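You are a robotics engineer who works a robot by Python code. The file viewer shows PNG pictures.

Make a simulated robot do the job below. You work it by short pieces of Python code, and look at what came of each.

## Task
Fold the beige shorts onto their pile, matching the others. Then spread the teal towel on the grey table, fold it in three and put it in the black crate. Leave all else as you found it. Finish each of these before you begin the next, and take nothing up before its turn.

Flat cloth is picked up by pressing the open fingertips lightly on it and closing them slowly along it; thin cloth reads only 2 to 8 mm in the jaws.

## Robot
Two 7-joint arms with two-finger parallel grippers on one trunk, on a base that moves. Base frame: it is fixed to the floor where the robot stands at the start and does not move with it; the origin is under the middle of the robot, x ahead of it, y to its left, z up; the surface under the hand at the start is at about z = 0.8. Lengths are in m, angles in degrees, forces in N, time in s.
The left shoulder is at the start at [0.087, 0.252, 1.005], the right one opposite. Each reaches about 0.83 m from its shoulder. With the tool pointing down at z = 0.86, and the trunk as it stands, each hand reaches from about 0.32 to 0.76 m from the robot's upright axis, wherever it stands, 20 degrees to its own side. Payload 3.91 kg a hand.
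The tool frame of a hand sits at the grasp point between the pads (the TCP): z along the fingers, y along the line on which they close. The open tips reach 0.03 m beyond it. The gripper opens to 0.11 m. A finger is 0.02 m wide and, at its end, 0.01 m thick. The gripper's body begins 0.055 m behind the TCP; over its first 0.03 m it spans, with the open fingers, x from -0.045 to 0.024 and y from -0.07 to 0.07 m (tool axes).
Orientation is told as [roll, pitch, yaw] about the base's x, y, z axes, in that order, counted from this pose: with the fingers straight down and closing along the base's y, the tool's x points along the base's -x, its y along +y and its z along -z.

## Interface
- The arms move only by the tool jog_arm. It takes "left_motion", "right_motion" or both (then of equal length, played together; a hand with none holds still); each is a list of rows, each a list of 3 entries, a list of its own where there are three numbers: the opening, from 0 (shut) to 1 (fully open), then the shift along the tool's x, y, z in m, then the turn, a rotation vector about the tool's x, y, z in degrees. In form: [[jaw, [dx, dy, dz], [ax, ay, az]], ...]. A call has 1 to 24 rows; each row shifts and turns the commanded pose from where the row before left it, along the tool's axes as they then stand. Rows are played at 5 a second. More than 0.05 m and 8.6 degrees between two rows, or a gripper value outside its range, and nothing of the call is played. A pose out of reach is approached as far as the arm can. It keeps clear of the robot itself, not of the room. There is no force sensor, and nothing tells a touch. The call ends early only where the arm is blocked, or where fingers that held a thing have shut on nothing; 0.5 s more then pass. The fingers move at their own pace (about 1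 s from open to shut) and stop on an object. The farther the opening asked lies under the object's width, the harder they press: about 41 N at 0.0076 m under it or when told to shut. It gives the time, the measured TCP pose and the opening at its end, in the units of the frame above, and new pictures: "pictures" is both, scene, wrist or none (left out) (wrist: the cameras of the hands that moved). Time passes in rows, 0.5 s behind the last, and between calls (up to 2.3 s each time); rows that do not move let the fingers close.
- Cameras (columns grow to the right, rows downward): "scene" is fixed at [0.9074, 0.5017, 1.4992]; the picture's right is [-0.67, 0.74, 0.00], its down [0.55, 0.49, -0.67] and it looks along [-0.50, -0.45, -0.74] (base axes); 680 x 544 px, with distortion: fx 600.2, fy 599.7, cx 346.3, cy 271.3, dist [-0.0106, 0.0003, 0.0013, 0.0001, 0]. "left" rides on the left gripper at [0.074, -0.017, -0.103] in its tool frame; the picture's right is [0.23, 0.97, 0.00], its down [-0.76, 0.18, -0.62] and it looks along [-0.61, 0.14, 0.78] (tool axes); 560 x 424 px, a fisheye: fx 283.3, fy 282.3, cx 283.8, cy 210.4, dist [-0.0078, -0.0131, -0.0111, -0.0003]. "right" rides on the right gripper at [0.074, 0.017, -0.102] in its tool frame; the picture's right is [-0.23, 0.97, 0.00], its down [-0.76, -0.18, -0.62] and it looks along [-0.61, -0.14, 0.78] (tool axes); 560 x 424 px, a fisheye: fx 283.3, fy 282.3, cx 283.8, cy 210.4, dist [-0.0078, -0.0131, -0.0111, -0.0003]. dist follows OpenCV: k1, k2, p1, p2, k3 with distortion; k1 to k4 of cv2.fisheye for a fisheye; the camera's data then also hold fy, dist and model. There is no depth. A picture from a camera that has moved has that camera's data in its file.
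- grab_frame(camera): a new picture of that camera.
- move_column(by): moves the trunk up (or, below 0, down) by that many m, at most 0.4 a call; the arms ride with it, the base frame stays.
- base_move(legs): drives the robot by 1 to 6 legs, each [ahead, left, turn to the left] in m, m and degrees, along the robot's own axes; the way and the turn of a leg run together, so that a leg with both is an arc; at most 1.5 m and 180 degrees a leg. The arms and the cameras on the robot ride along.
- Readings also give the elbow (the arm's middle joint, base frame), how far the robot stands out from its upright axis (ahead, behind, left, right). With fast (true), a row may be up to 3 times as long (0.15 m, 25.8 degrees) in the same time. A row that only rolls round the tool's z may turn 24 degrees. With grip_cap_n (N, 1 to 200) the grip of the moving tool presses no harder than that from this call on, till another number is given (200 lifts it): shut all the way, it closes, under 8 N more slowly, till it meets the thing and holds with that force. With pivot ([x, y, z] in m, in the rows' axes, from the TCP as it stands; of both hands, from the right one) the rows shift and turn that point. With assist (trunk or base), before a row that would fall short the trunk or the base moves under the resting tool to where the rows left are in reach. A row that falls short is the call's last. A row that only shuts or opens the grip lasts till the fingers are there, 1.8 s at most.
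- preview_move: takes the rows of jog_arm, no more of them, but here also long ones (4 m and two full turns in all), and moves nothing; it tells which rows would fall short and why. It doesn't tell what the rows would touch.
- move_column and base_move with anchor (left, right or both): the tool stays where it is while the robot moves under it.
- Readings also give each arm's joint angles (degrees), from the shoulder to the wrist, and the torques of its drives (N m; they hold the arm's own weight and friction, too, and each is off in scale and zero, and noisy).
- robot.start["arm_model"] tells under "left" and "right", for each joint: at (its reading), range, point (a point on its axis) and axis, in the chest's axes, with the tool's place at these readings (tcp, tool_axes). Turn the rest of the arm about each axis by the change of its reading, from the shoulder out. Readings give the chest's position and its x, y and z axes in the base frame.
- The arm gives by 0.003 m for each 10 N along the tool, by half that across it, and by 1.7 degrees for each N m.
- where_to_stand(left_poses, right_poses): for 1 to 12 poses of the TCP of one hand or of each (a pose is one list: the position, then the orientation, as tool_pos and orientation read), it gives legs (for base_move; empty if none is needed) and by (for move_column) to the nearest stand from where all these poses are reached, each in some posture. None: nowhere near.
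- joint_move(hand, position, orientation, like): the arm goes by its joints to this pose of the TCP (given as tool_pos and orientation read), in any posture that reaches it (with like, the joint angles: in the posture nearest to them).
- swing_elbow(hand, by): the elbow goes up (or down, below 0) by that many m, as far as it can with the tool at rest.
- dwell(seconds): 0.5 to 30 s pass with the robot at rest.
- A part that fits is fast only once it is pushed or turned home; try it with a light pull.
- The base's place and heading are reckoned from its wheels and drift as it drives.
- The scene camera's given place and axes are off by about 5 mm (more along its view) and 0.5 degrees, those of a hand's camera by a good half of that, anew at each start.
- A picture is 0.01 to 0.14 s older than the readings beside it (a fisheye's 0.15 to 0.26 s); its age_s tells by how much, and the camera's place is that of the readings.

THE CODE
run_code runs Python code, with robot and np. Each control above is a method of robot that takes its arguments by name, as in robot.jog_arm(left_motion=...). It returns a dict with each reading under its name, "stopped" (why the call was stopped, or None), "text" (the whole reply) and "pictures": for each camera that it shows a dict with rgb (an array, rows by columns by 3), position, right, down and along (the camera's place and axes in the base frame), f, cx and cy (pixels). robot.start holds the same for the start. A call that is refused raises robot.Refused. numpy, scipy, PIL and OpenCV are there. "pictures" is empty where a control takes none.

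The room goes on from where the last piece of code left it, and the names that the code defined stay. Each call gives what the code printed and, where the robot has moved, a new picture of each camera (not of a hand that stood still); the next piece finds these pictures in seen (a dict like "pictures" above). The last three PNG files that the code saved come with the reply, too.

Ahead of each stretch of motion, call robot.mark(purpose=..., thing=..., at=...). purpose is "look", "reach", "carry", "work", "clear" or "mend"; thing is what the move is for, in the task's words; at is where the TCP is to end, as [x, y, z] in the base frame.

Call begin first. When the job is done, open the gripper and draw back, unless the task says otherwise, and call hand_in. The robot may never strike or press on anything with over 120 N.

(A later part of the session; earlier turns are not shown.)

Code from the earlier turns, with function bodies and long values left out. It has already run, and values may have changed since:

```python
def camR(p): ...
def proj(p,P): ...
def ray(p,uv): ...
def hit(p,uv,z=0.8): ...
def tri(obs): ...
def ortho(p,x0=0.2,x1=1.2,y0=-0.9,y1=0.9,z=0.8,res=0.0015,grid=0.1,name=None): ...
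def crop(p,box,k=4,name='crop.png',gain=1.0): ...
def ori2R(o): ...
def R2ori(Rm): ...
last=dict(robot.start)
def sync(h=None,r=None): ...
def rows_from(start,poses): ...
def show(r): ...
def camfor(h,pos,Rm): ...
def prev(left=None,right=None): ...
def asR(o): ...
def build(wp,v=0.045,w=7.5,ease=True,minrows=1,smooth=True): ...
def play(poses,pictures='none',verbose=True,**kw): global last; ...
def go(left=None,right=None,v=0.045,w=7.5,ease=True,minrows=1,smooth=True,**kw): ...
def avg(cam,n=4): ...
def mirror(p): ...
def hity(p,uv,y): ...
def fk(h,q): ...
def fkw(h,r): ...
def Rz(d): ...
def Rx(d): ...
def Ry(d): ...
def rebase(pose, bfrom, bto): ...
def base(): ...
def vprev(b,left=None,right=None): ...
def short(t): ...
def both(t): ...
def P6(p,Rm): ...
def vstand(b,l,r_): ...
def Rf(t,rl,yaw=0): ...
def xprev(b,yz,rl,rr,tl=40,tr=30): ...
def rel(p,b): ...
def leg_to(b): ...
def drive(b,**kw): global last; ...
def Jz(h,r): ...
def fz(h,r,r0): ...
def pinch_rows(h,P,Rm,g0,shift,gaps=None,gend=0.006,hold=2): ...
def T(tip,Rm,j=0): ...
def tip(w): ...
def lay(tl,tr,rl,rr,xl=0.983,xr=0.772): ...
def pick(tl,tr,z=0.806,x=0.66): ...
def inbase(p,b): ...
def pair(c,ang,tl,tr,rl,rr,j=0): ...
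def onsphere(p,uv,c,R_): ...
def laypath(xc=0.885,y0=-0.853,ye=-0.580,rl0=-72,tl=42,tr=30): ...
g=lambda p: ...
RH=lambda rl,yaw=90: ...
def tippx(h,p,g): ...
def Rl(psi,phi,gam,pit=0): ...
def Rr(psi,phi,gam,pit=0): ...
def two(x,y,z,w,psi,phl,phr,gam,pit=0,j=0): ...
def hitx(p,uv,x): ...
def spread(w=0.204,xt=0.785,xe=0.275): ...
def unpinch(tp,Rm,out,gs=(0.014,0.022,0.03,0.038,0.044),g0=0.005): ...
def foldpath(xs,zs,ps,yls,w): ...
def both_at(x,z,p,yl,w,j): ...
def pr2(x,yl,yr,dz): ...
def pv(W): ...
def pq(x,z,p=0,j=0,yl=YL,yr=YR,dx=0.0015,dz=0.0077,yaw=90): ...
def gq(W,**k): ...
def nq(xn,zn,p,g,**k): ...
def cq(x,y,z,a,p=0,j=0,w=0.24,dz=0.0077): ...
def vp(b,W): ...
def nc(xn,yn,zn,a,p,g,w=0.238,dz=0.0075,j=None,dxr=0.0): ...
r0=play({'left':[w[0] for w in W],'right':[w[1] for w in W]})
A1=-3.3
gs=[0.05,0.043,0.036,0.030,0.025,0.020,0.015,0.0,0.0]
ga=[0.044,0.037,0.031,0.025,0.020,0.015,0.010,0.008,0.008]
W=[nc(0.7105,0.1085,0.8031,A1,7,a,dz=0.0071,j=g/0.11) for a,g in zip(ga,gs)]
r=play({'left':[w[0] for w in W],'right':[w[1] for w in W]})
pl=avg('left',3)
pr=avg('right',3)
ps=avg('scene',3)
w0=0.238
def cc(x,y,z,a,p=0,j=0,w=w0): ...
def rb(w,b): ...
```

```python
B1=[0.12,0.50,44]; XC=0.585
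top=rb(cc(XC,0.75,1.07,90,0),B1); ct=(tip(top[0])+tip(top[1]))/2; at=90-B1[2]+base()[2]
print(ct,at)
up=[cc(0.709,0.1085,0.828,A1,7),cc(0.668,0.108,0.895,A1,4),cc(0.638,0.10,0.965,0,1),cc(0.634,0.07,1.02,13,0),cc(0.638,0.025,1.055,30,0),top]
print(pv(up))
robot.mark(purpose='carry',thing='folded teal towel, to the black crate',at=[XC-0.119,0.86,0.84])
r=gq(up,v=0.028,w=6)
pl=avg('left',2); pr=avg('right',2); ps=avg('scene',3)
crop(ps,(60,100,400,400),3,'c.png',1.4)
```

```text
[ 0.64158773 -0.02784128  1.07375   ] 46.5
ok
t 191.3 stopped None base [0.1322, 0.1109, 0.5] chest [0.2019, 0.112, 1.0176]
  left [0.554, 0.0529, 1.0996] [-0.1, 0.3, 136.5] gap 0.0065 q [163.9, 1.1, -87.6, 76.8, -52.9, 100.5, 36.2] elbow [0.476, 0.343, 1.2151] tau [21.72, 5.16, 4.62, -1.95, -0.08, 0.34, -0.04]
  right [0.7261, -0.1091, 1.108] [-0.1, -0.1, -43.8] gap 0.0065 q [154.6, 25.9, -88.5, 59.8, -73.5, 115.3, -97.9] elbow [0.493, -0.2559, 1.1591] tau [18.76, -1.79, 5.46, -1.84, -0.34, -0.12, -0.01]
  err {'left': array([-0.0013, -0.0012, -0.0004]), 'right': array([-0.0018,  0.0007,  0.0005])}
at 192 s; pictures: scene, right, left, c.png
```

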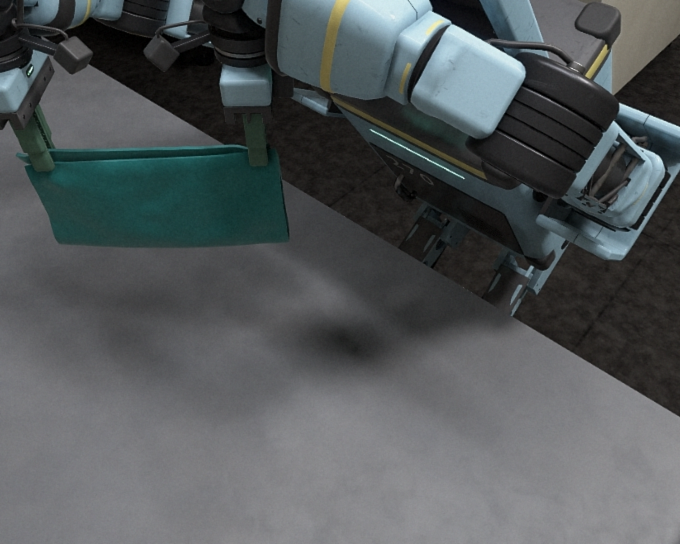

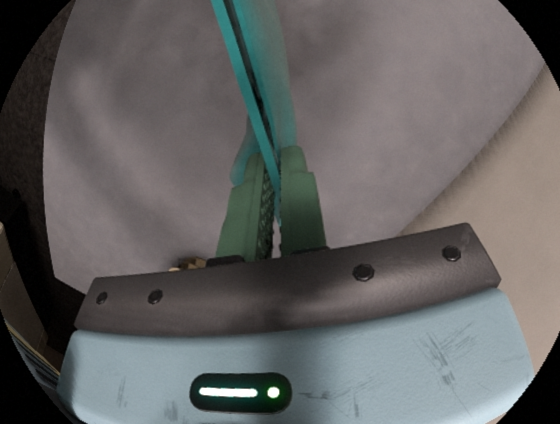

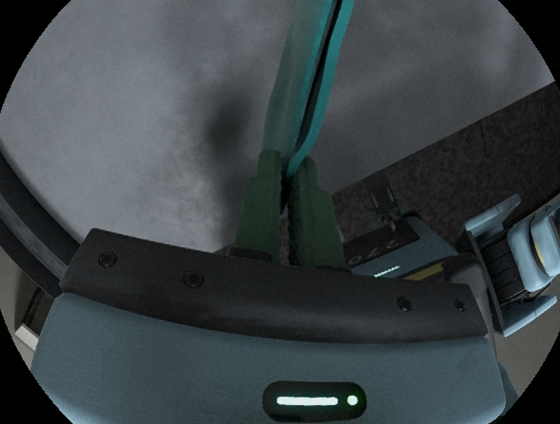

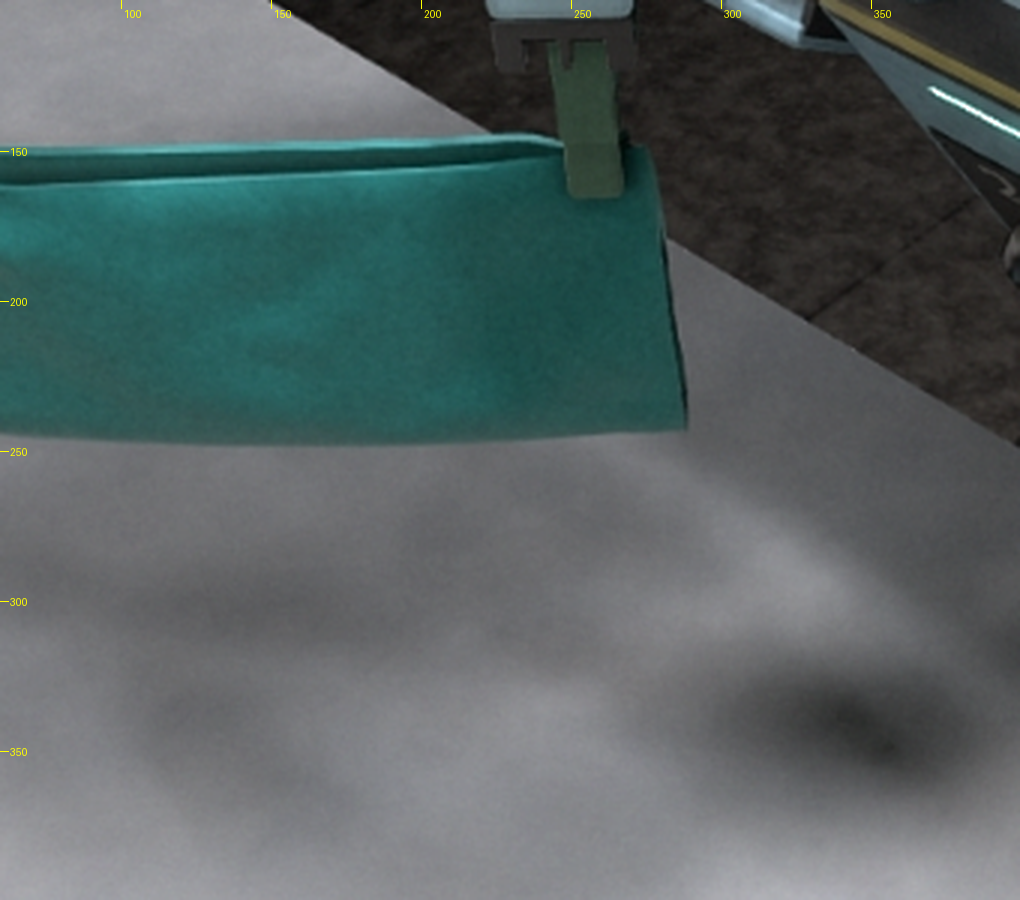

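```python
pL=np.array(last['left_tool_pos']); pR=np.array(last['right_tool_pos']); nn=np.cross(pL-pR,[0,0,1]); nn/=np.linalg.norm(nn)
zs=[]
for uv in ((288,241),(170,247),(58,243),(258,165),(43,170)):
    rr=ray(ps,uv); t=((pL-ps['position'])@nn)/(rr@nn); X=ps['position']+t*rr; zs.append(X[2]); print(uv,X.round(3))
if min(zs[:3])>0.905:
    r=drive(B1)
    pl=avg('left',3); pr=avg('right',3)
    ortho(pl,0.25,1.05,0.55,1.1,z=0.88,res=0.001,grid=0.05,name='ol.png')
    ortho(pr,0.25,1.05,0.55,1.1,z=0.887,res=0.001,grid=0.05,name='or.png')
```

```text
(288, 241) [0.538 0.068 0.938]
(170, 247) [ 0.651 -0.038  0.94 ]
(58, 243) [ 0.75  -0.132  0.959]
(258, 165) [0.557 0.05  1.065]
(43, 170) [ 0.733 -0.116  1.075]
leg [ 0.139  0.374 43.5  ] took 6.799999999999983
t 198.1 stopped None base [0.1178, 0.5028, 44.7] chest [0.1676, 0.5533, 1.018]
  left [0.4609, 0.758, 1.0992] [0.0, 0.2, -179.4] gap 0.0064 q [157.1, 0.4, -78.6, 76.9, -60.5, 106.6, 40.0] elbow [0.2199, 0.9209, 1.187] tau [23.39, 4.44, 5.17, -1.69, 0.06, 0.36, -0.04]
  right [0.6976, 0.7619, 1.108] [-0.1, -0.2, 0.5] gap 0.0062 q [154.6, 26.0, -88.5, 59.8, -73.5, 115.2, -97.9] elbow [0.634, 0.4929, 1.16] tau [18.27, -1.89, 5.58, -1.64, -0.35, -0.03, -0.02]
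at 199 s; pictures: scene, right, left, ol.png, or.png
```

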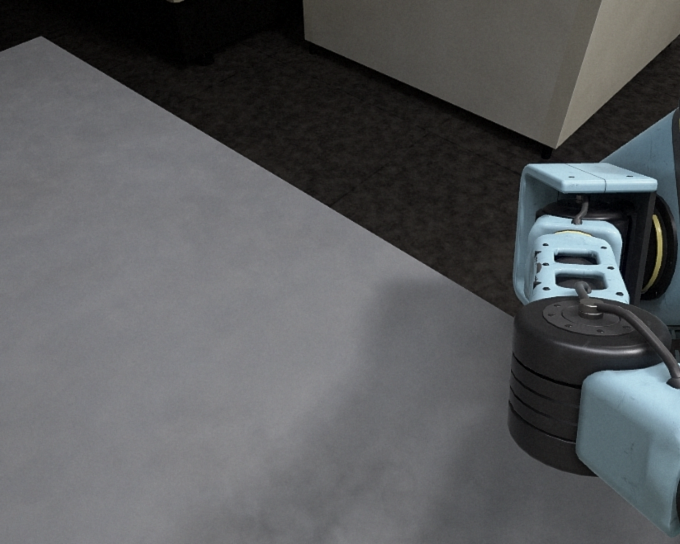

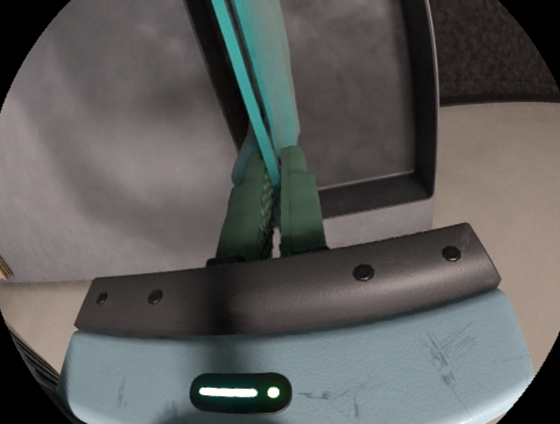

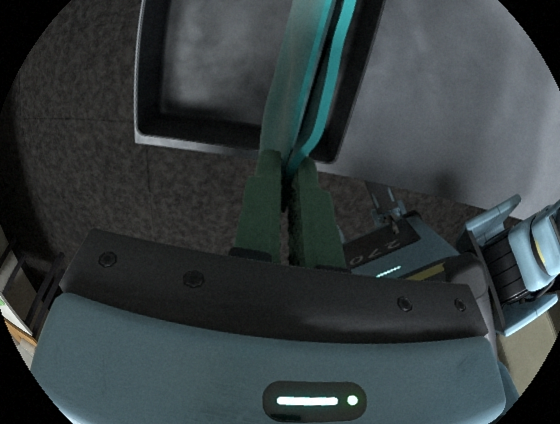

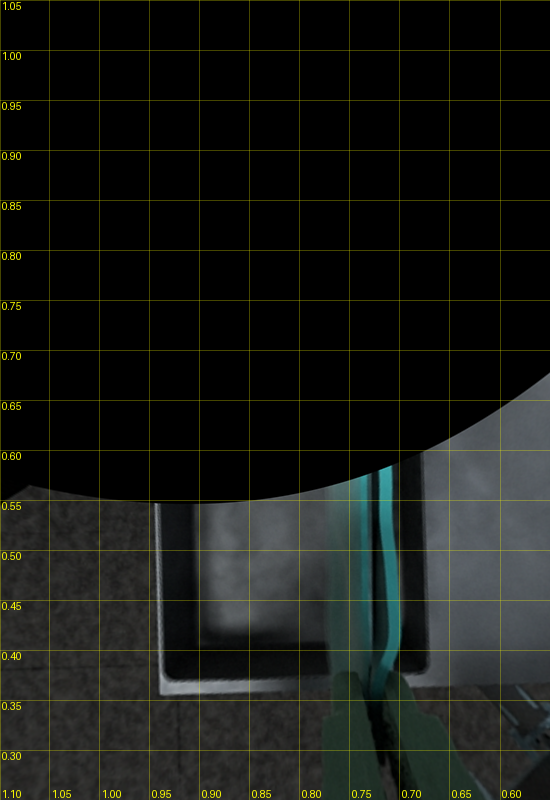

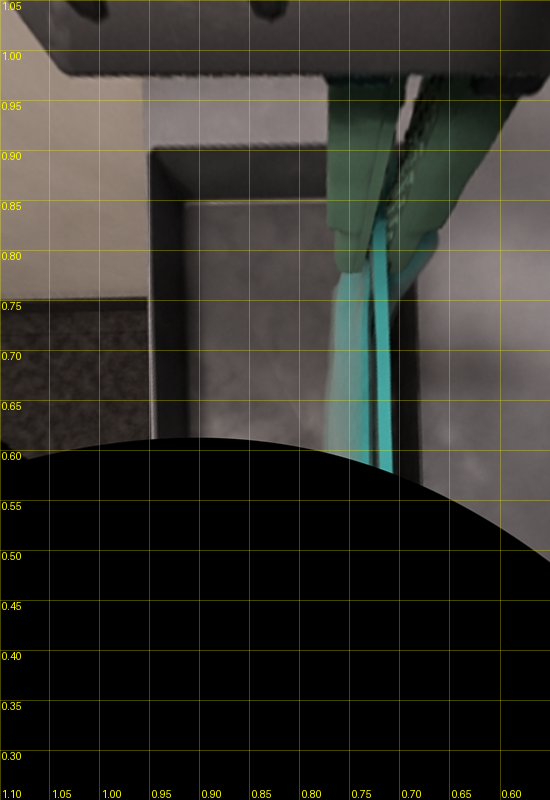

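```python
b_old=[0.1322,0.1109,0.5]; b_new=base(); Tm=Rz(b_new[2]-b_old[2])
q=dict(ps); q['position']=Tm@(np.array(ps['position'])-[b_old[0],b_old[1],0])+[b_new[0],b_new[1],0]
for k in ('right','down','along'): q[k]=Tm@np.array(ps[k])
print(tri([(q,(57,242)),(pr,(236,183))]))
print(tri([(q,(17,153)),(pr,(280,222))]))
ortho(pl,0.3,0.65,0.62,1.0,z=0.802,res=0.0005,grid=0.02,name='ol.png')
ortho(pr,0.55,0.98,0.62,1.0,z=0.809,res=0.0005,grid=0.02,name='or.png')
crop(pr,(190,60,340,240),5,'cr.png',1.5)
```

```text
(array([0.7992254 , 0.66805751, 0.88213507]), [12.7, 12.4])
(array([0.72770269, 0.7528474 , 1.09285988]), [3.1, 5.3])
at 199 s; pictures: ol.png, or.png, cr.png
```

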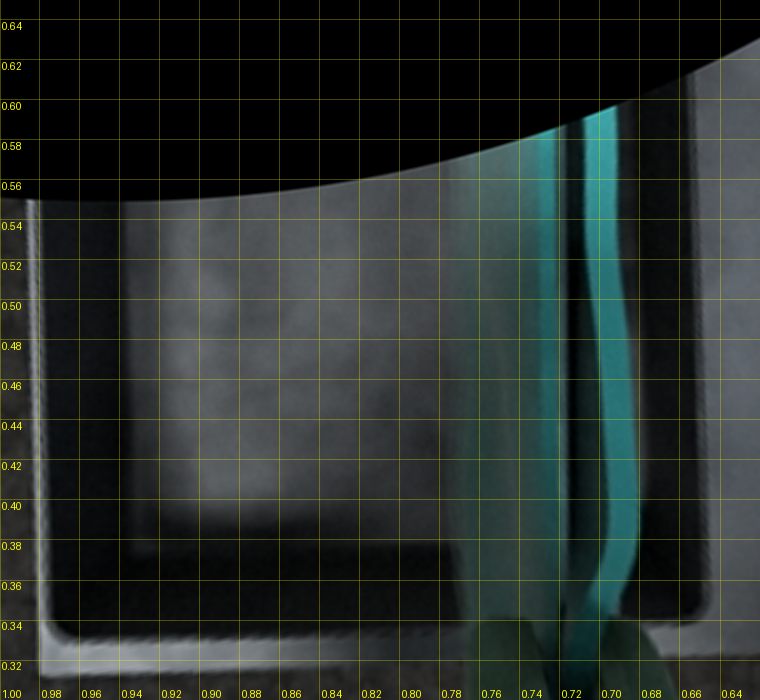

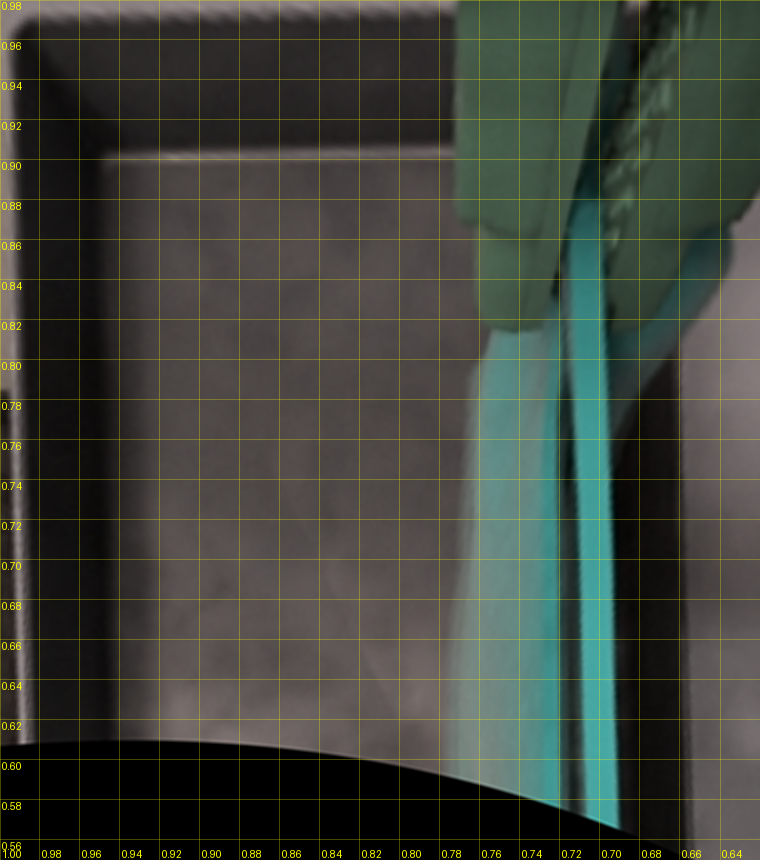

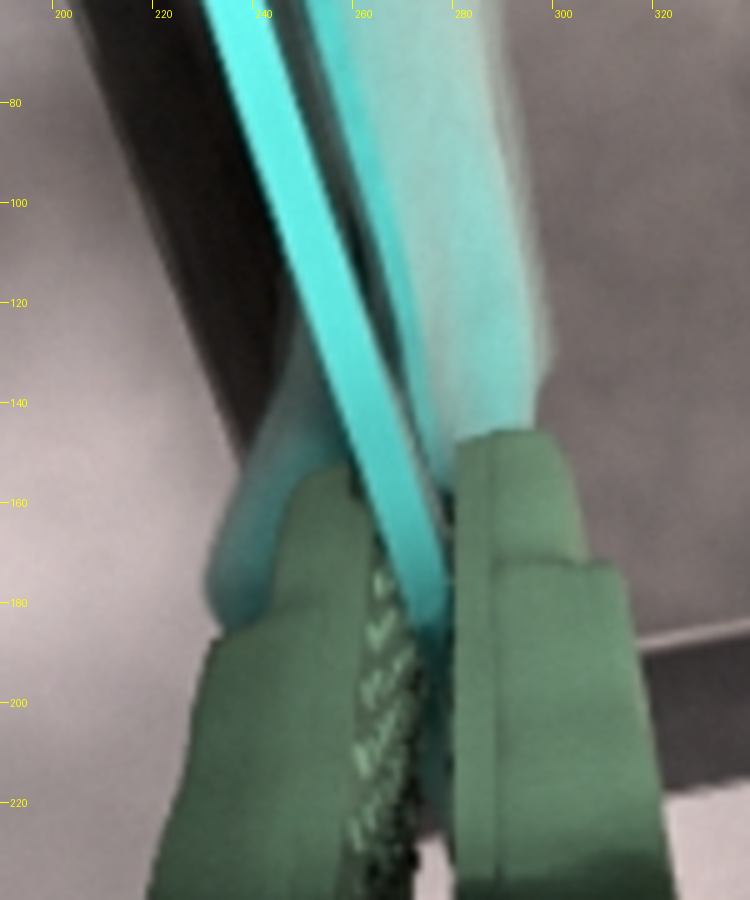

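```python
XC=0.582; AC=91.3
dn=[cc(XC-0.002,0.752,1.01,AC,0),cc(XC,0.741,0.952,AC,0),cc(XC,0.764,0.915,AC,1),cc(XC,0.814,0.866,AC,2),cc(XC,0.848,0.833,AC,3),cc(XC,0.861,0.821,AC,3)]
print(pv(dn+[cc(XC,0.885,0.812,AC,3,0.45),cc(XC,0.88,0.92,AC,0,0.5)]))
r0=last
r=gq(dn,v=0.02)
pl=avg('left',3); pr=avg('right',3)
ortho(pl,0.35,0.62,0.65,0.98,z=0.812,res=0.0005,grid=0.02,name='ol.png')
ortho(pr,0.55,0.82,0.65,0.98,z=0.819,res=0.0005,grid=0.02,name='or.png')
```

```text
ok
t 203.9 stopped None base [0.1178, 0.503, 44.7] chest [0.1676, 0.5532, 1.0176]
  left [0.4627, 0.8595, 0.8509] [2.9, 0.0, -179.0] gap 0.0064 q [133.9, 15.4, -94.6, 94.4, -79.6, 85.4, 34.6] elbow [0.191, 1.0151, 1.0521] tau [27.52, 0.38, 6.41, 0.2, 0.15, 0.38, -0.09]
  right [0.701, 0.8651, 0.8584] [-2.9, -0.1, 1.4] gap 0.0062 q [131.7, 15.4, -95.1, 53.3, -83.6, 93.8, -98.9] elbow [0.631, 0.5741, 1.0399] tau [21.18, -0.64, 5.57, -1.57, -0.39, 0.03, -0.03]
  err {'left': array([-0.0003, -0.0004, -0.0001]), 'right': array([ 0.0001, -0.0002, -0.0001])}
at 204 s; pictures: scene, right, left, ol.png, or.png
```

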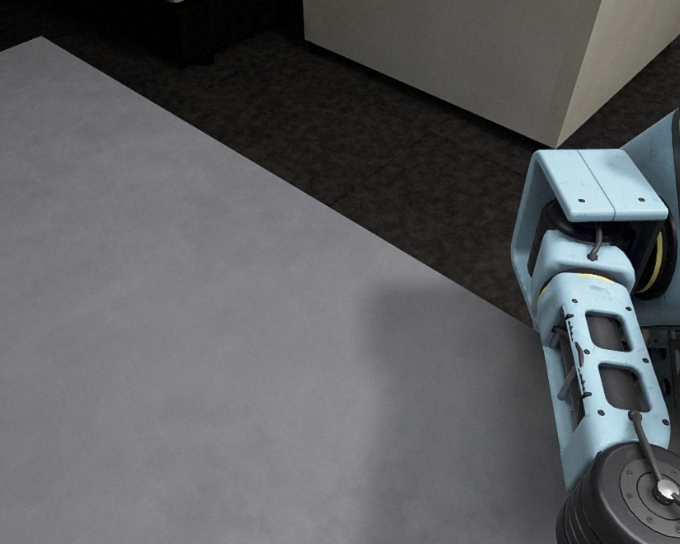

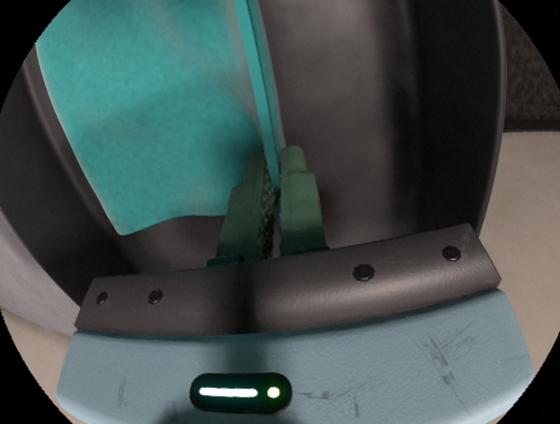

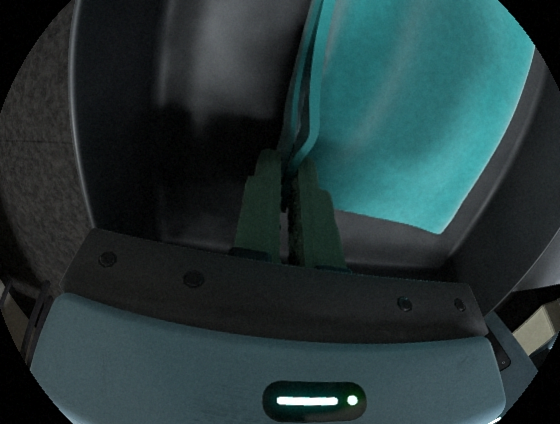

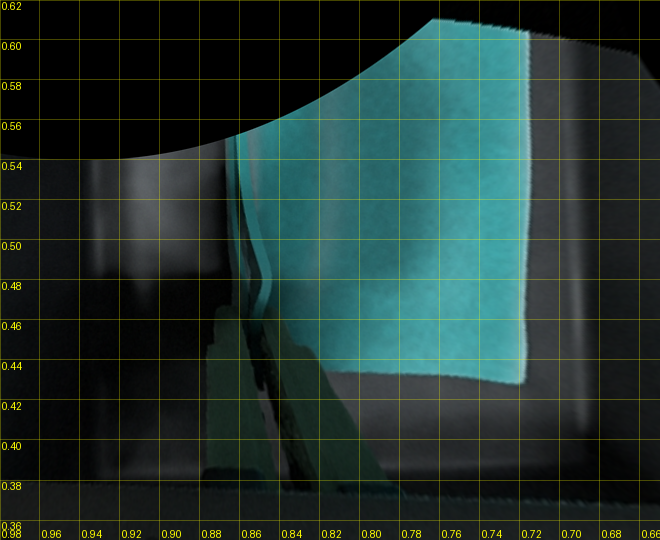

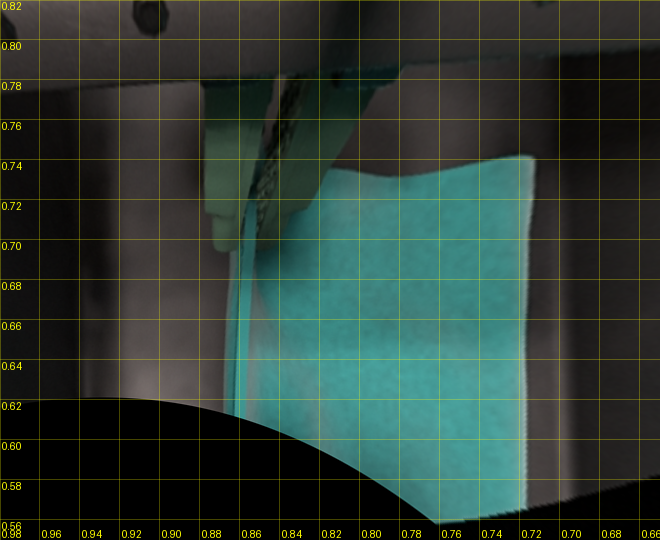

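```python
robot.mark(purpose='clear',thing='folded teal towel in the black crate',at=[0.463,0.85,0.99])
def nk(yn,zn,g,j,p=3): return nc(XC,yn,zn,AC,p,g,j=j/0.11)
W=[nk(0.858,0.818,0.014,0.0),nk(0.859,0.818,0.026,0.016),nk(0.860,0.819,0.038,0.028),nk(0.861,0.820,0.044,0.040),nk(0.862,0.822,0.044,0.044),
   nk(0.862,0.832,0.044,0.044),nk(0.858,0.855,0.044,0.044,2),nk(0.85,0.89,0.044,0.044,1),nk(0.835,0.925,0.05,0.05,0),nk(0.815,0.955,0.06,0.06,0),nk(0.80,0.968,0.07,0.07,0)]
print(pv(W))
r=play({'left':[w[0] for w in W],'right':[w[1] for w in W]})
pl=avg('left',4); pr=avg('right',4)
ortho(pl,0.35,0.65,0.65,0.98,z=0.815,res=0.0005,grid=0.02,name='ol.png')
ortho(pr,0.52,0.82,0.65,0.98,z=0.822,res=0.0005,grid=0.02,name='or.png')
```

```text
ok
t 206.6 stopped None base [0.1178, 0.503, 44.7] chest [0.1677, 0.5533, 1.0176]
  left [0.4611, 0.8327, 0.9985] [0.1, -0.1, -178.6] gap 0.0696 q [147.8, 10.6, -86.5, 87.9, -67.9, 98.0, 36.2] elbow [0.1973, 0.9831, 1.134] tau [25.13, 2.07, 6.13, -1.12, -0.16, 0.18, -0.16]
  right [0.7006, 0.8373, 1.0051] [-0.1, -0.1, 1.5] gap 0.0699 q [144.8, 18.3, -91.7, 53.9, -77.7, 104.3, -99.8] elbow [0.6278, 0.549, 1.1131] tau [20.87, -1.38, 5.75, -1.64, 0.0, 0.13, -0.06]
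  err {'left': array([-0.0011,  0.0004,  0.0005]), 'right': array([ 0.0004, -0.0004, -0.0004])}
at 207 s; pictures: scene, right, left, ol.png, or.png
```

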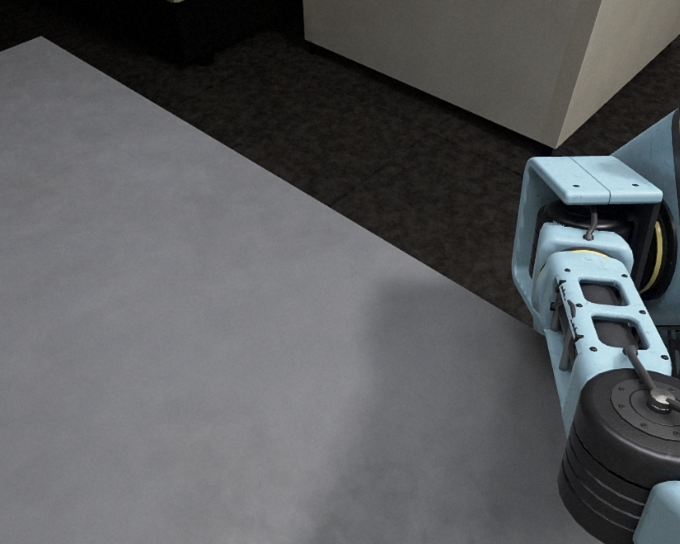

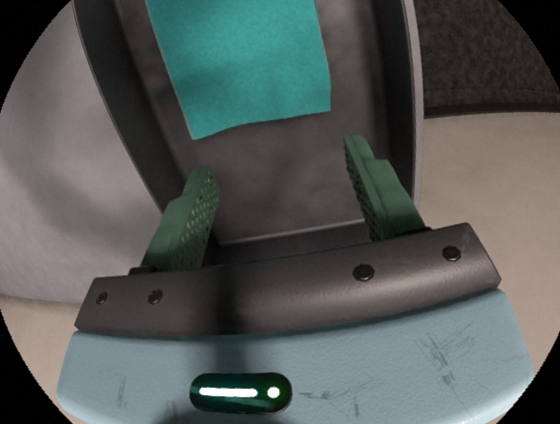

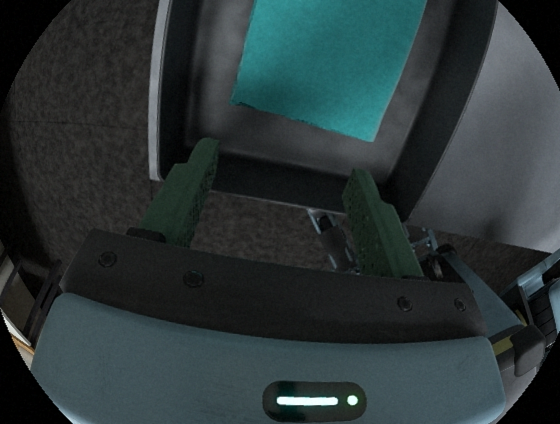

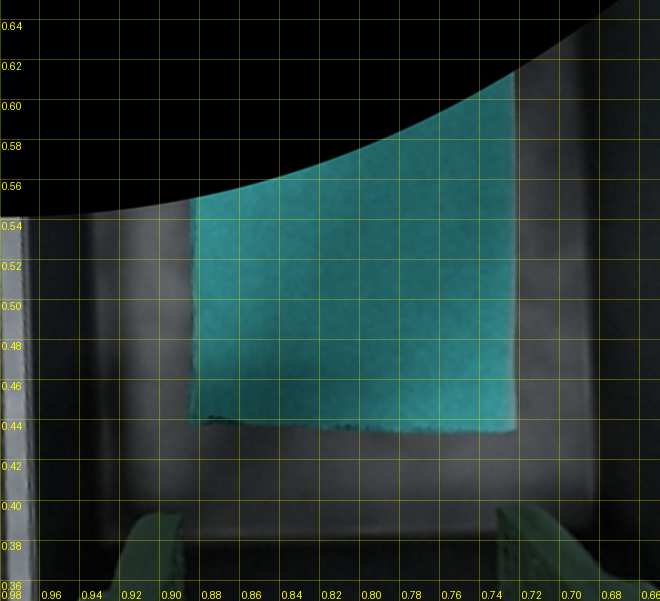

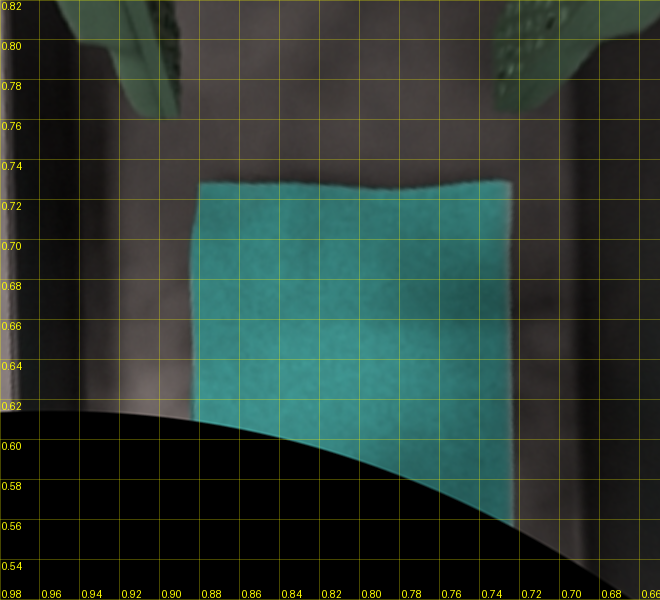

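```python
L=[T([0.37,0.86,1.03],Rz(80)@Rl(0,90,0,0),1.0)]; R_=[T([0.615,0.78,1.04],Rz(85)@Rr(0,-90,0,0),1.0)]
t=both(prev(L,R_)); print(t)
if t=='ok':
    robot.mark(purpose='clear',thing='folded teal towel in the black crate',at=[0.37,0.86,1.06])
    r=go(left=L,right=R_,v=0.03)
    pl=avg('left',4); pr=avg('right',4)
    ortho(pr,0.40,0.95,0.62,1.0,z=0.822,res=0.0006,grid=0.05,name='or.png')
    ortho(pl,0.30,0.62,0.62,1.0,z=0.815,res=0.0006,grid=0.05,name='ol.png')
```

```text
ok
t 208.9 stopped None base [0.1178, 0.503, 44.7] chest [0.1676, 0.5531, 1.0182]
  left [0.3694, 0.8598, 1.0603] [0.1, -0.1, 170.1] gap 0.1096 q [152.5, 24.3, -79.8, 100.3, -60.7, 105.2, 27.6] elbow [0.1221, 1.0179, 1.1551] tau [22.88, 0.13, 5.49, -1.69, -0.12, 0.25, -0.11]
  right [0.6144, 0.7792, 1.0697] [-0.1, 0.1, -4.9] gap 0.11 q [151.8, 26.9, -86.2, 78.4, -68.9, 109.6, -74.3] elbow [0.6399, 0.493, 1.147] tau [17.9, -2.28, 6.78, -2.03, -0.01, -0.01, 0.0]
  err {'left': array([-0.0006, -0.0002,  0.0003]), 'right': array([-0.0006, -0.0008, -0.0003])}
at 209 s; pictures: scene, right, left, or.png, ol.png
```

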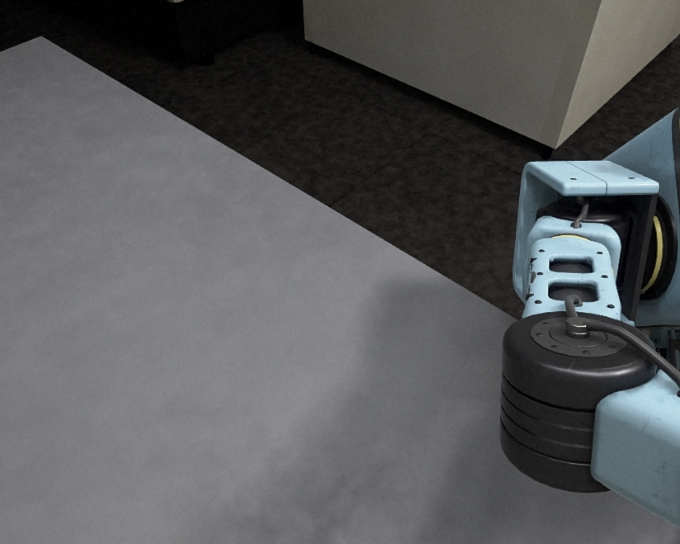

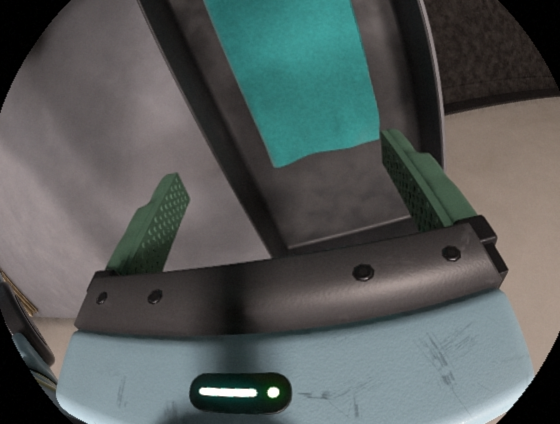

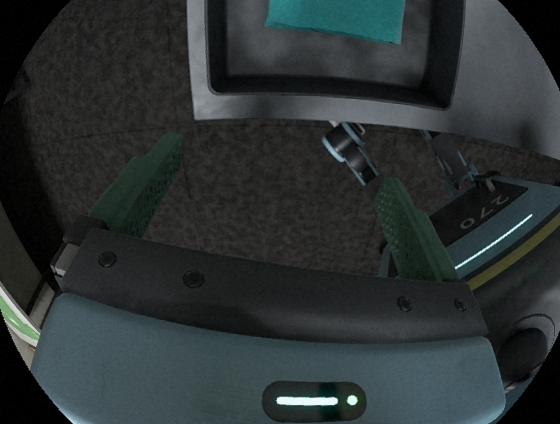

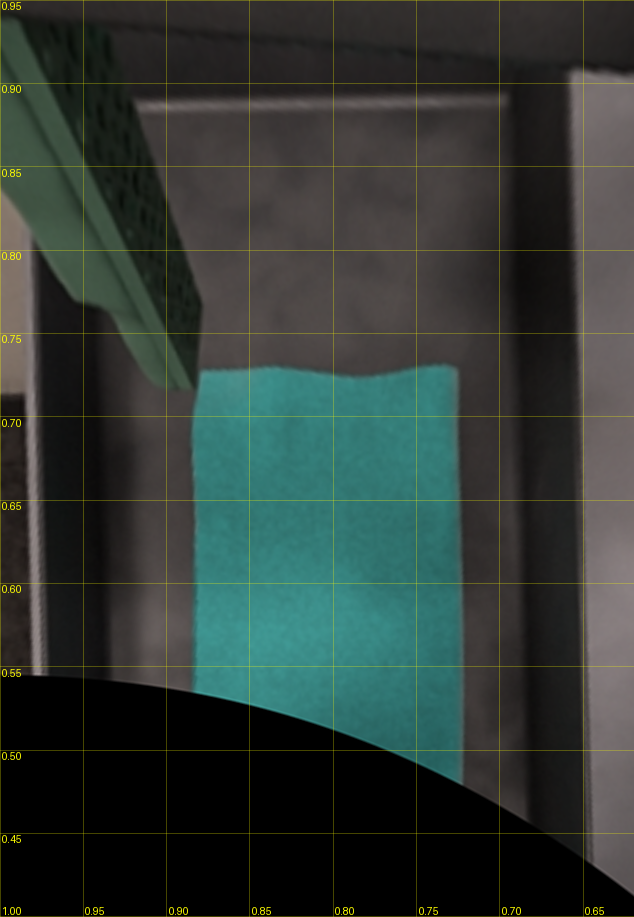

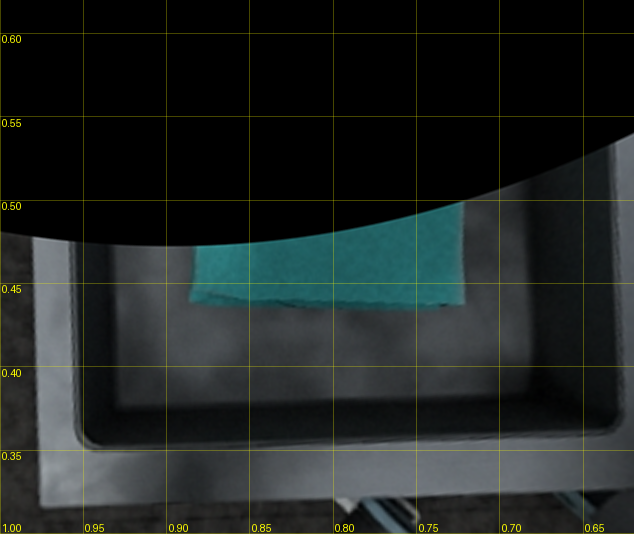

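Request:
hand_in()

```text
Handed in.
```

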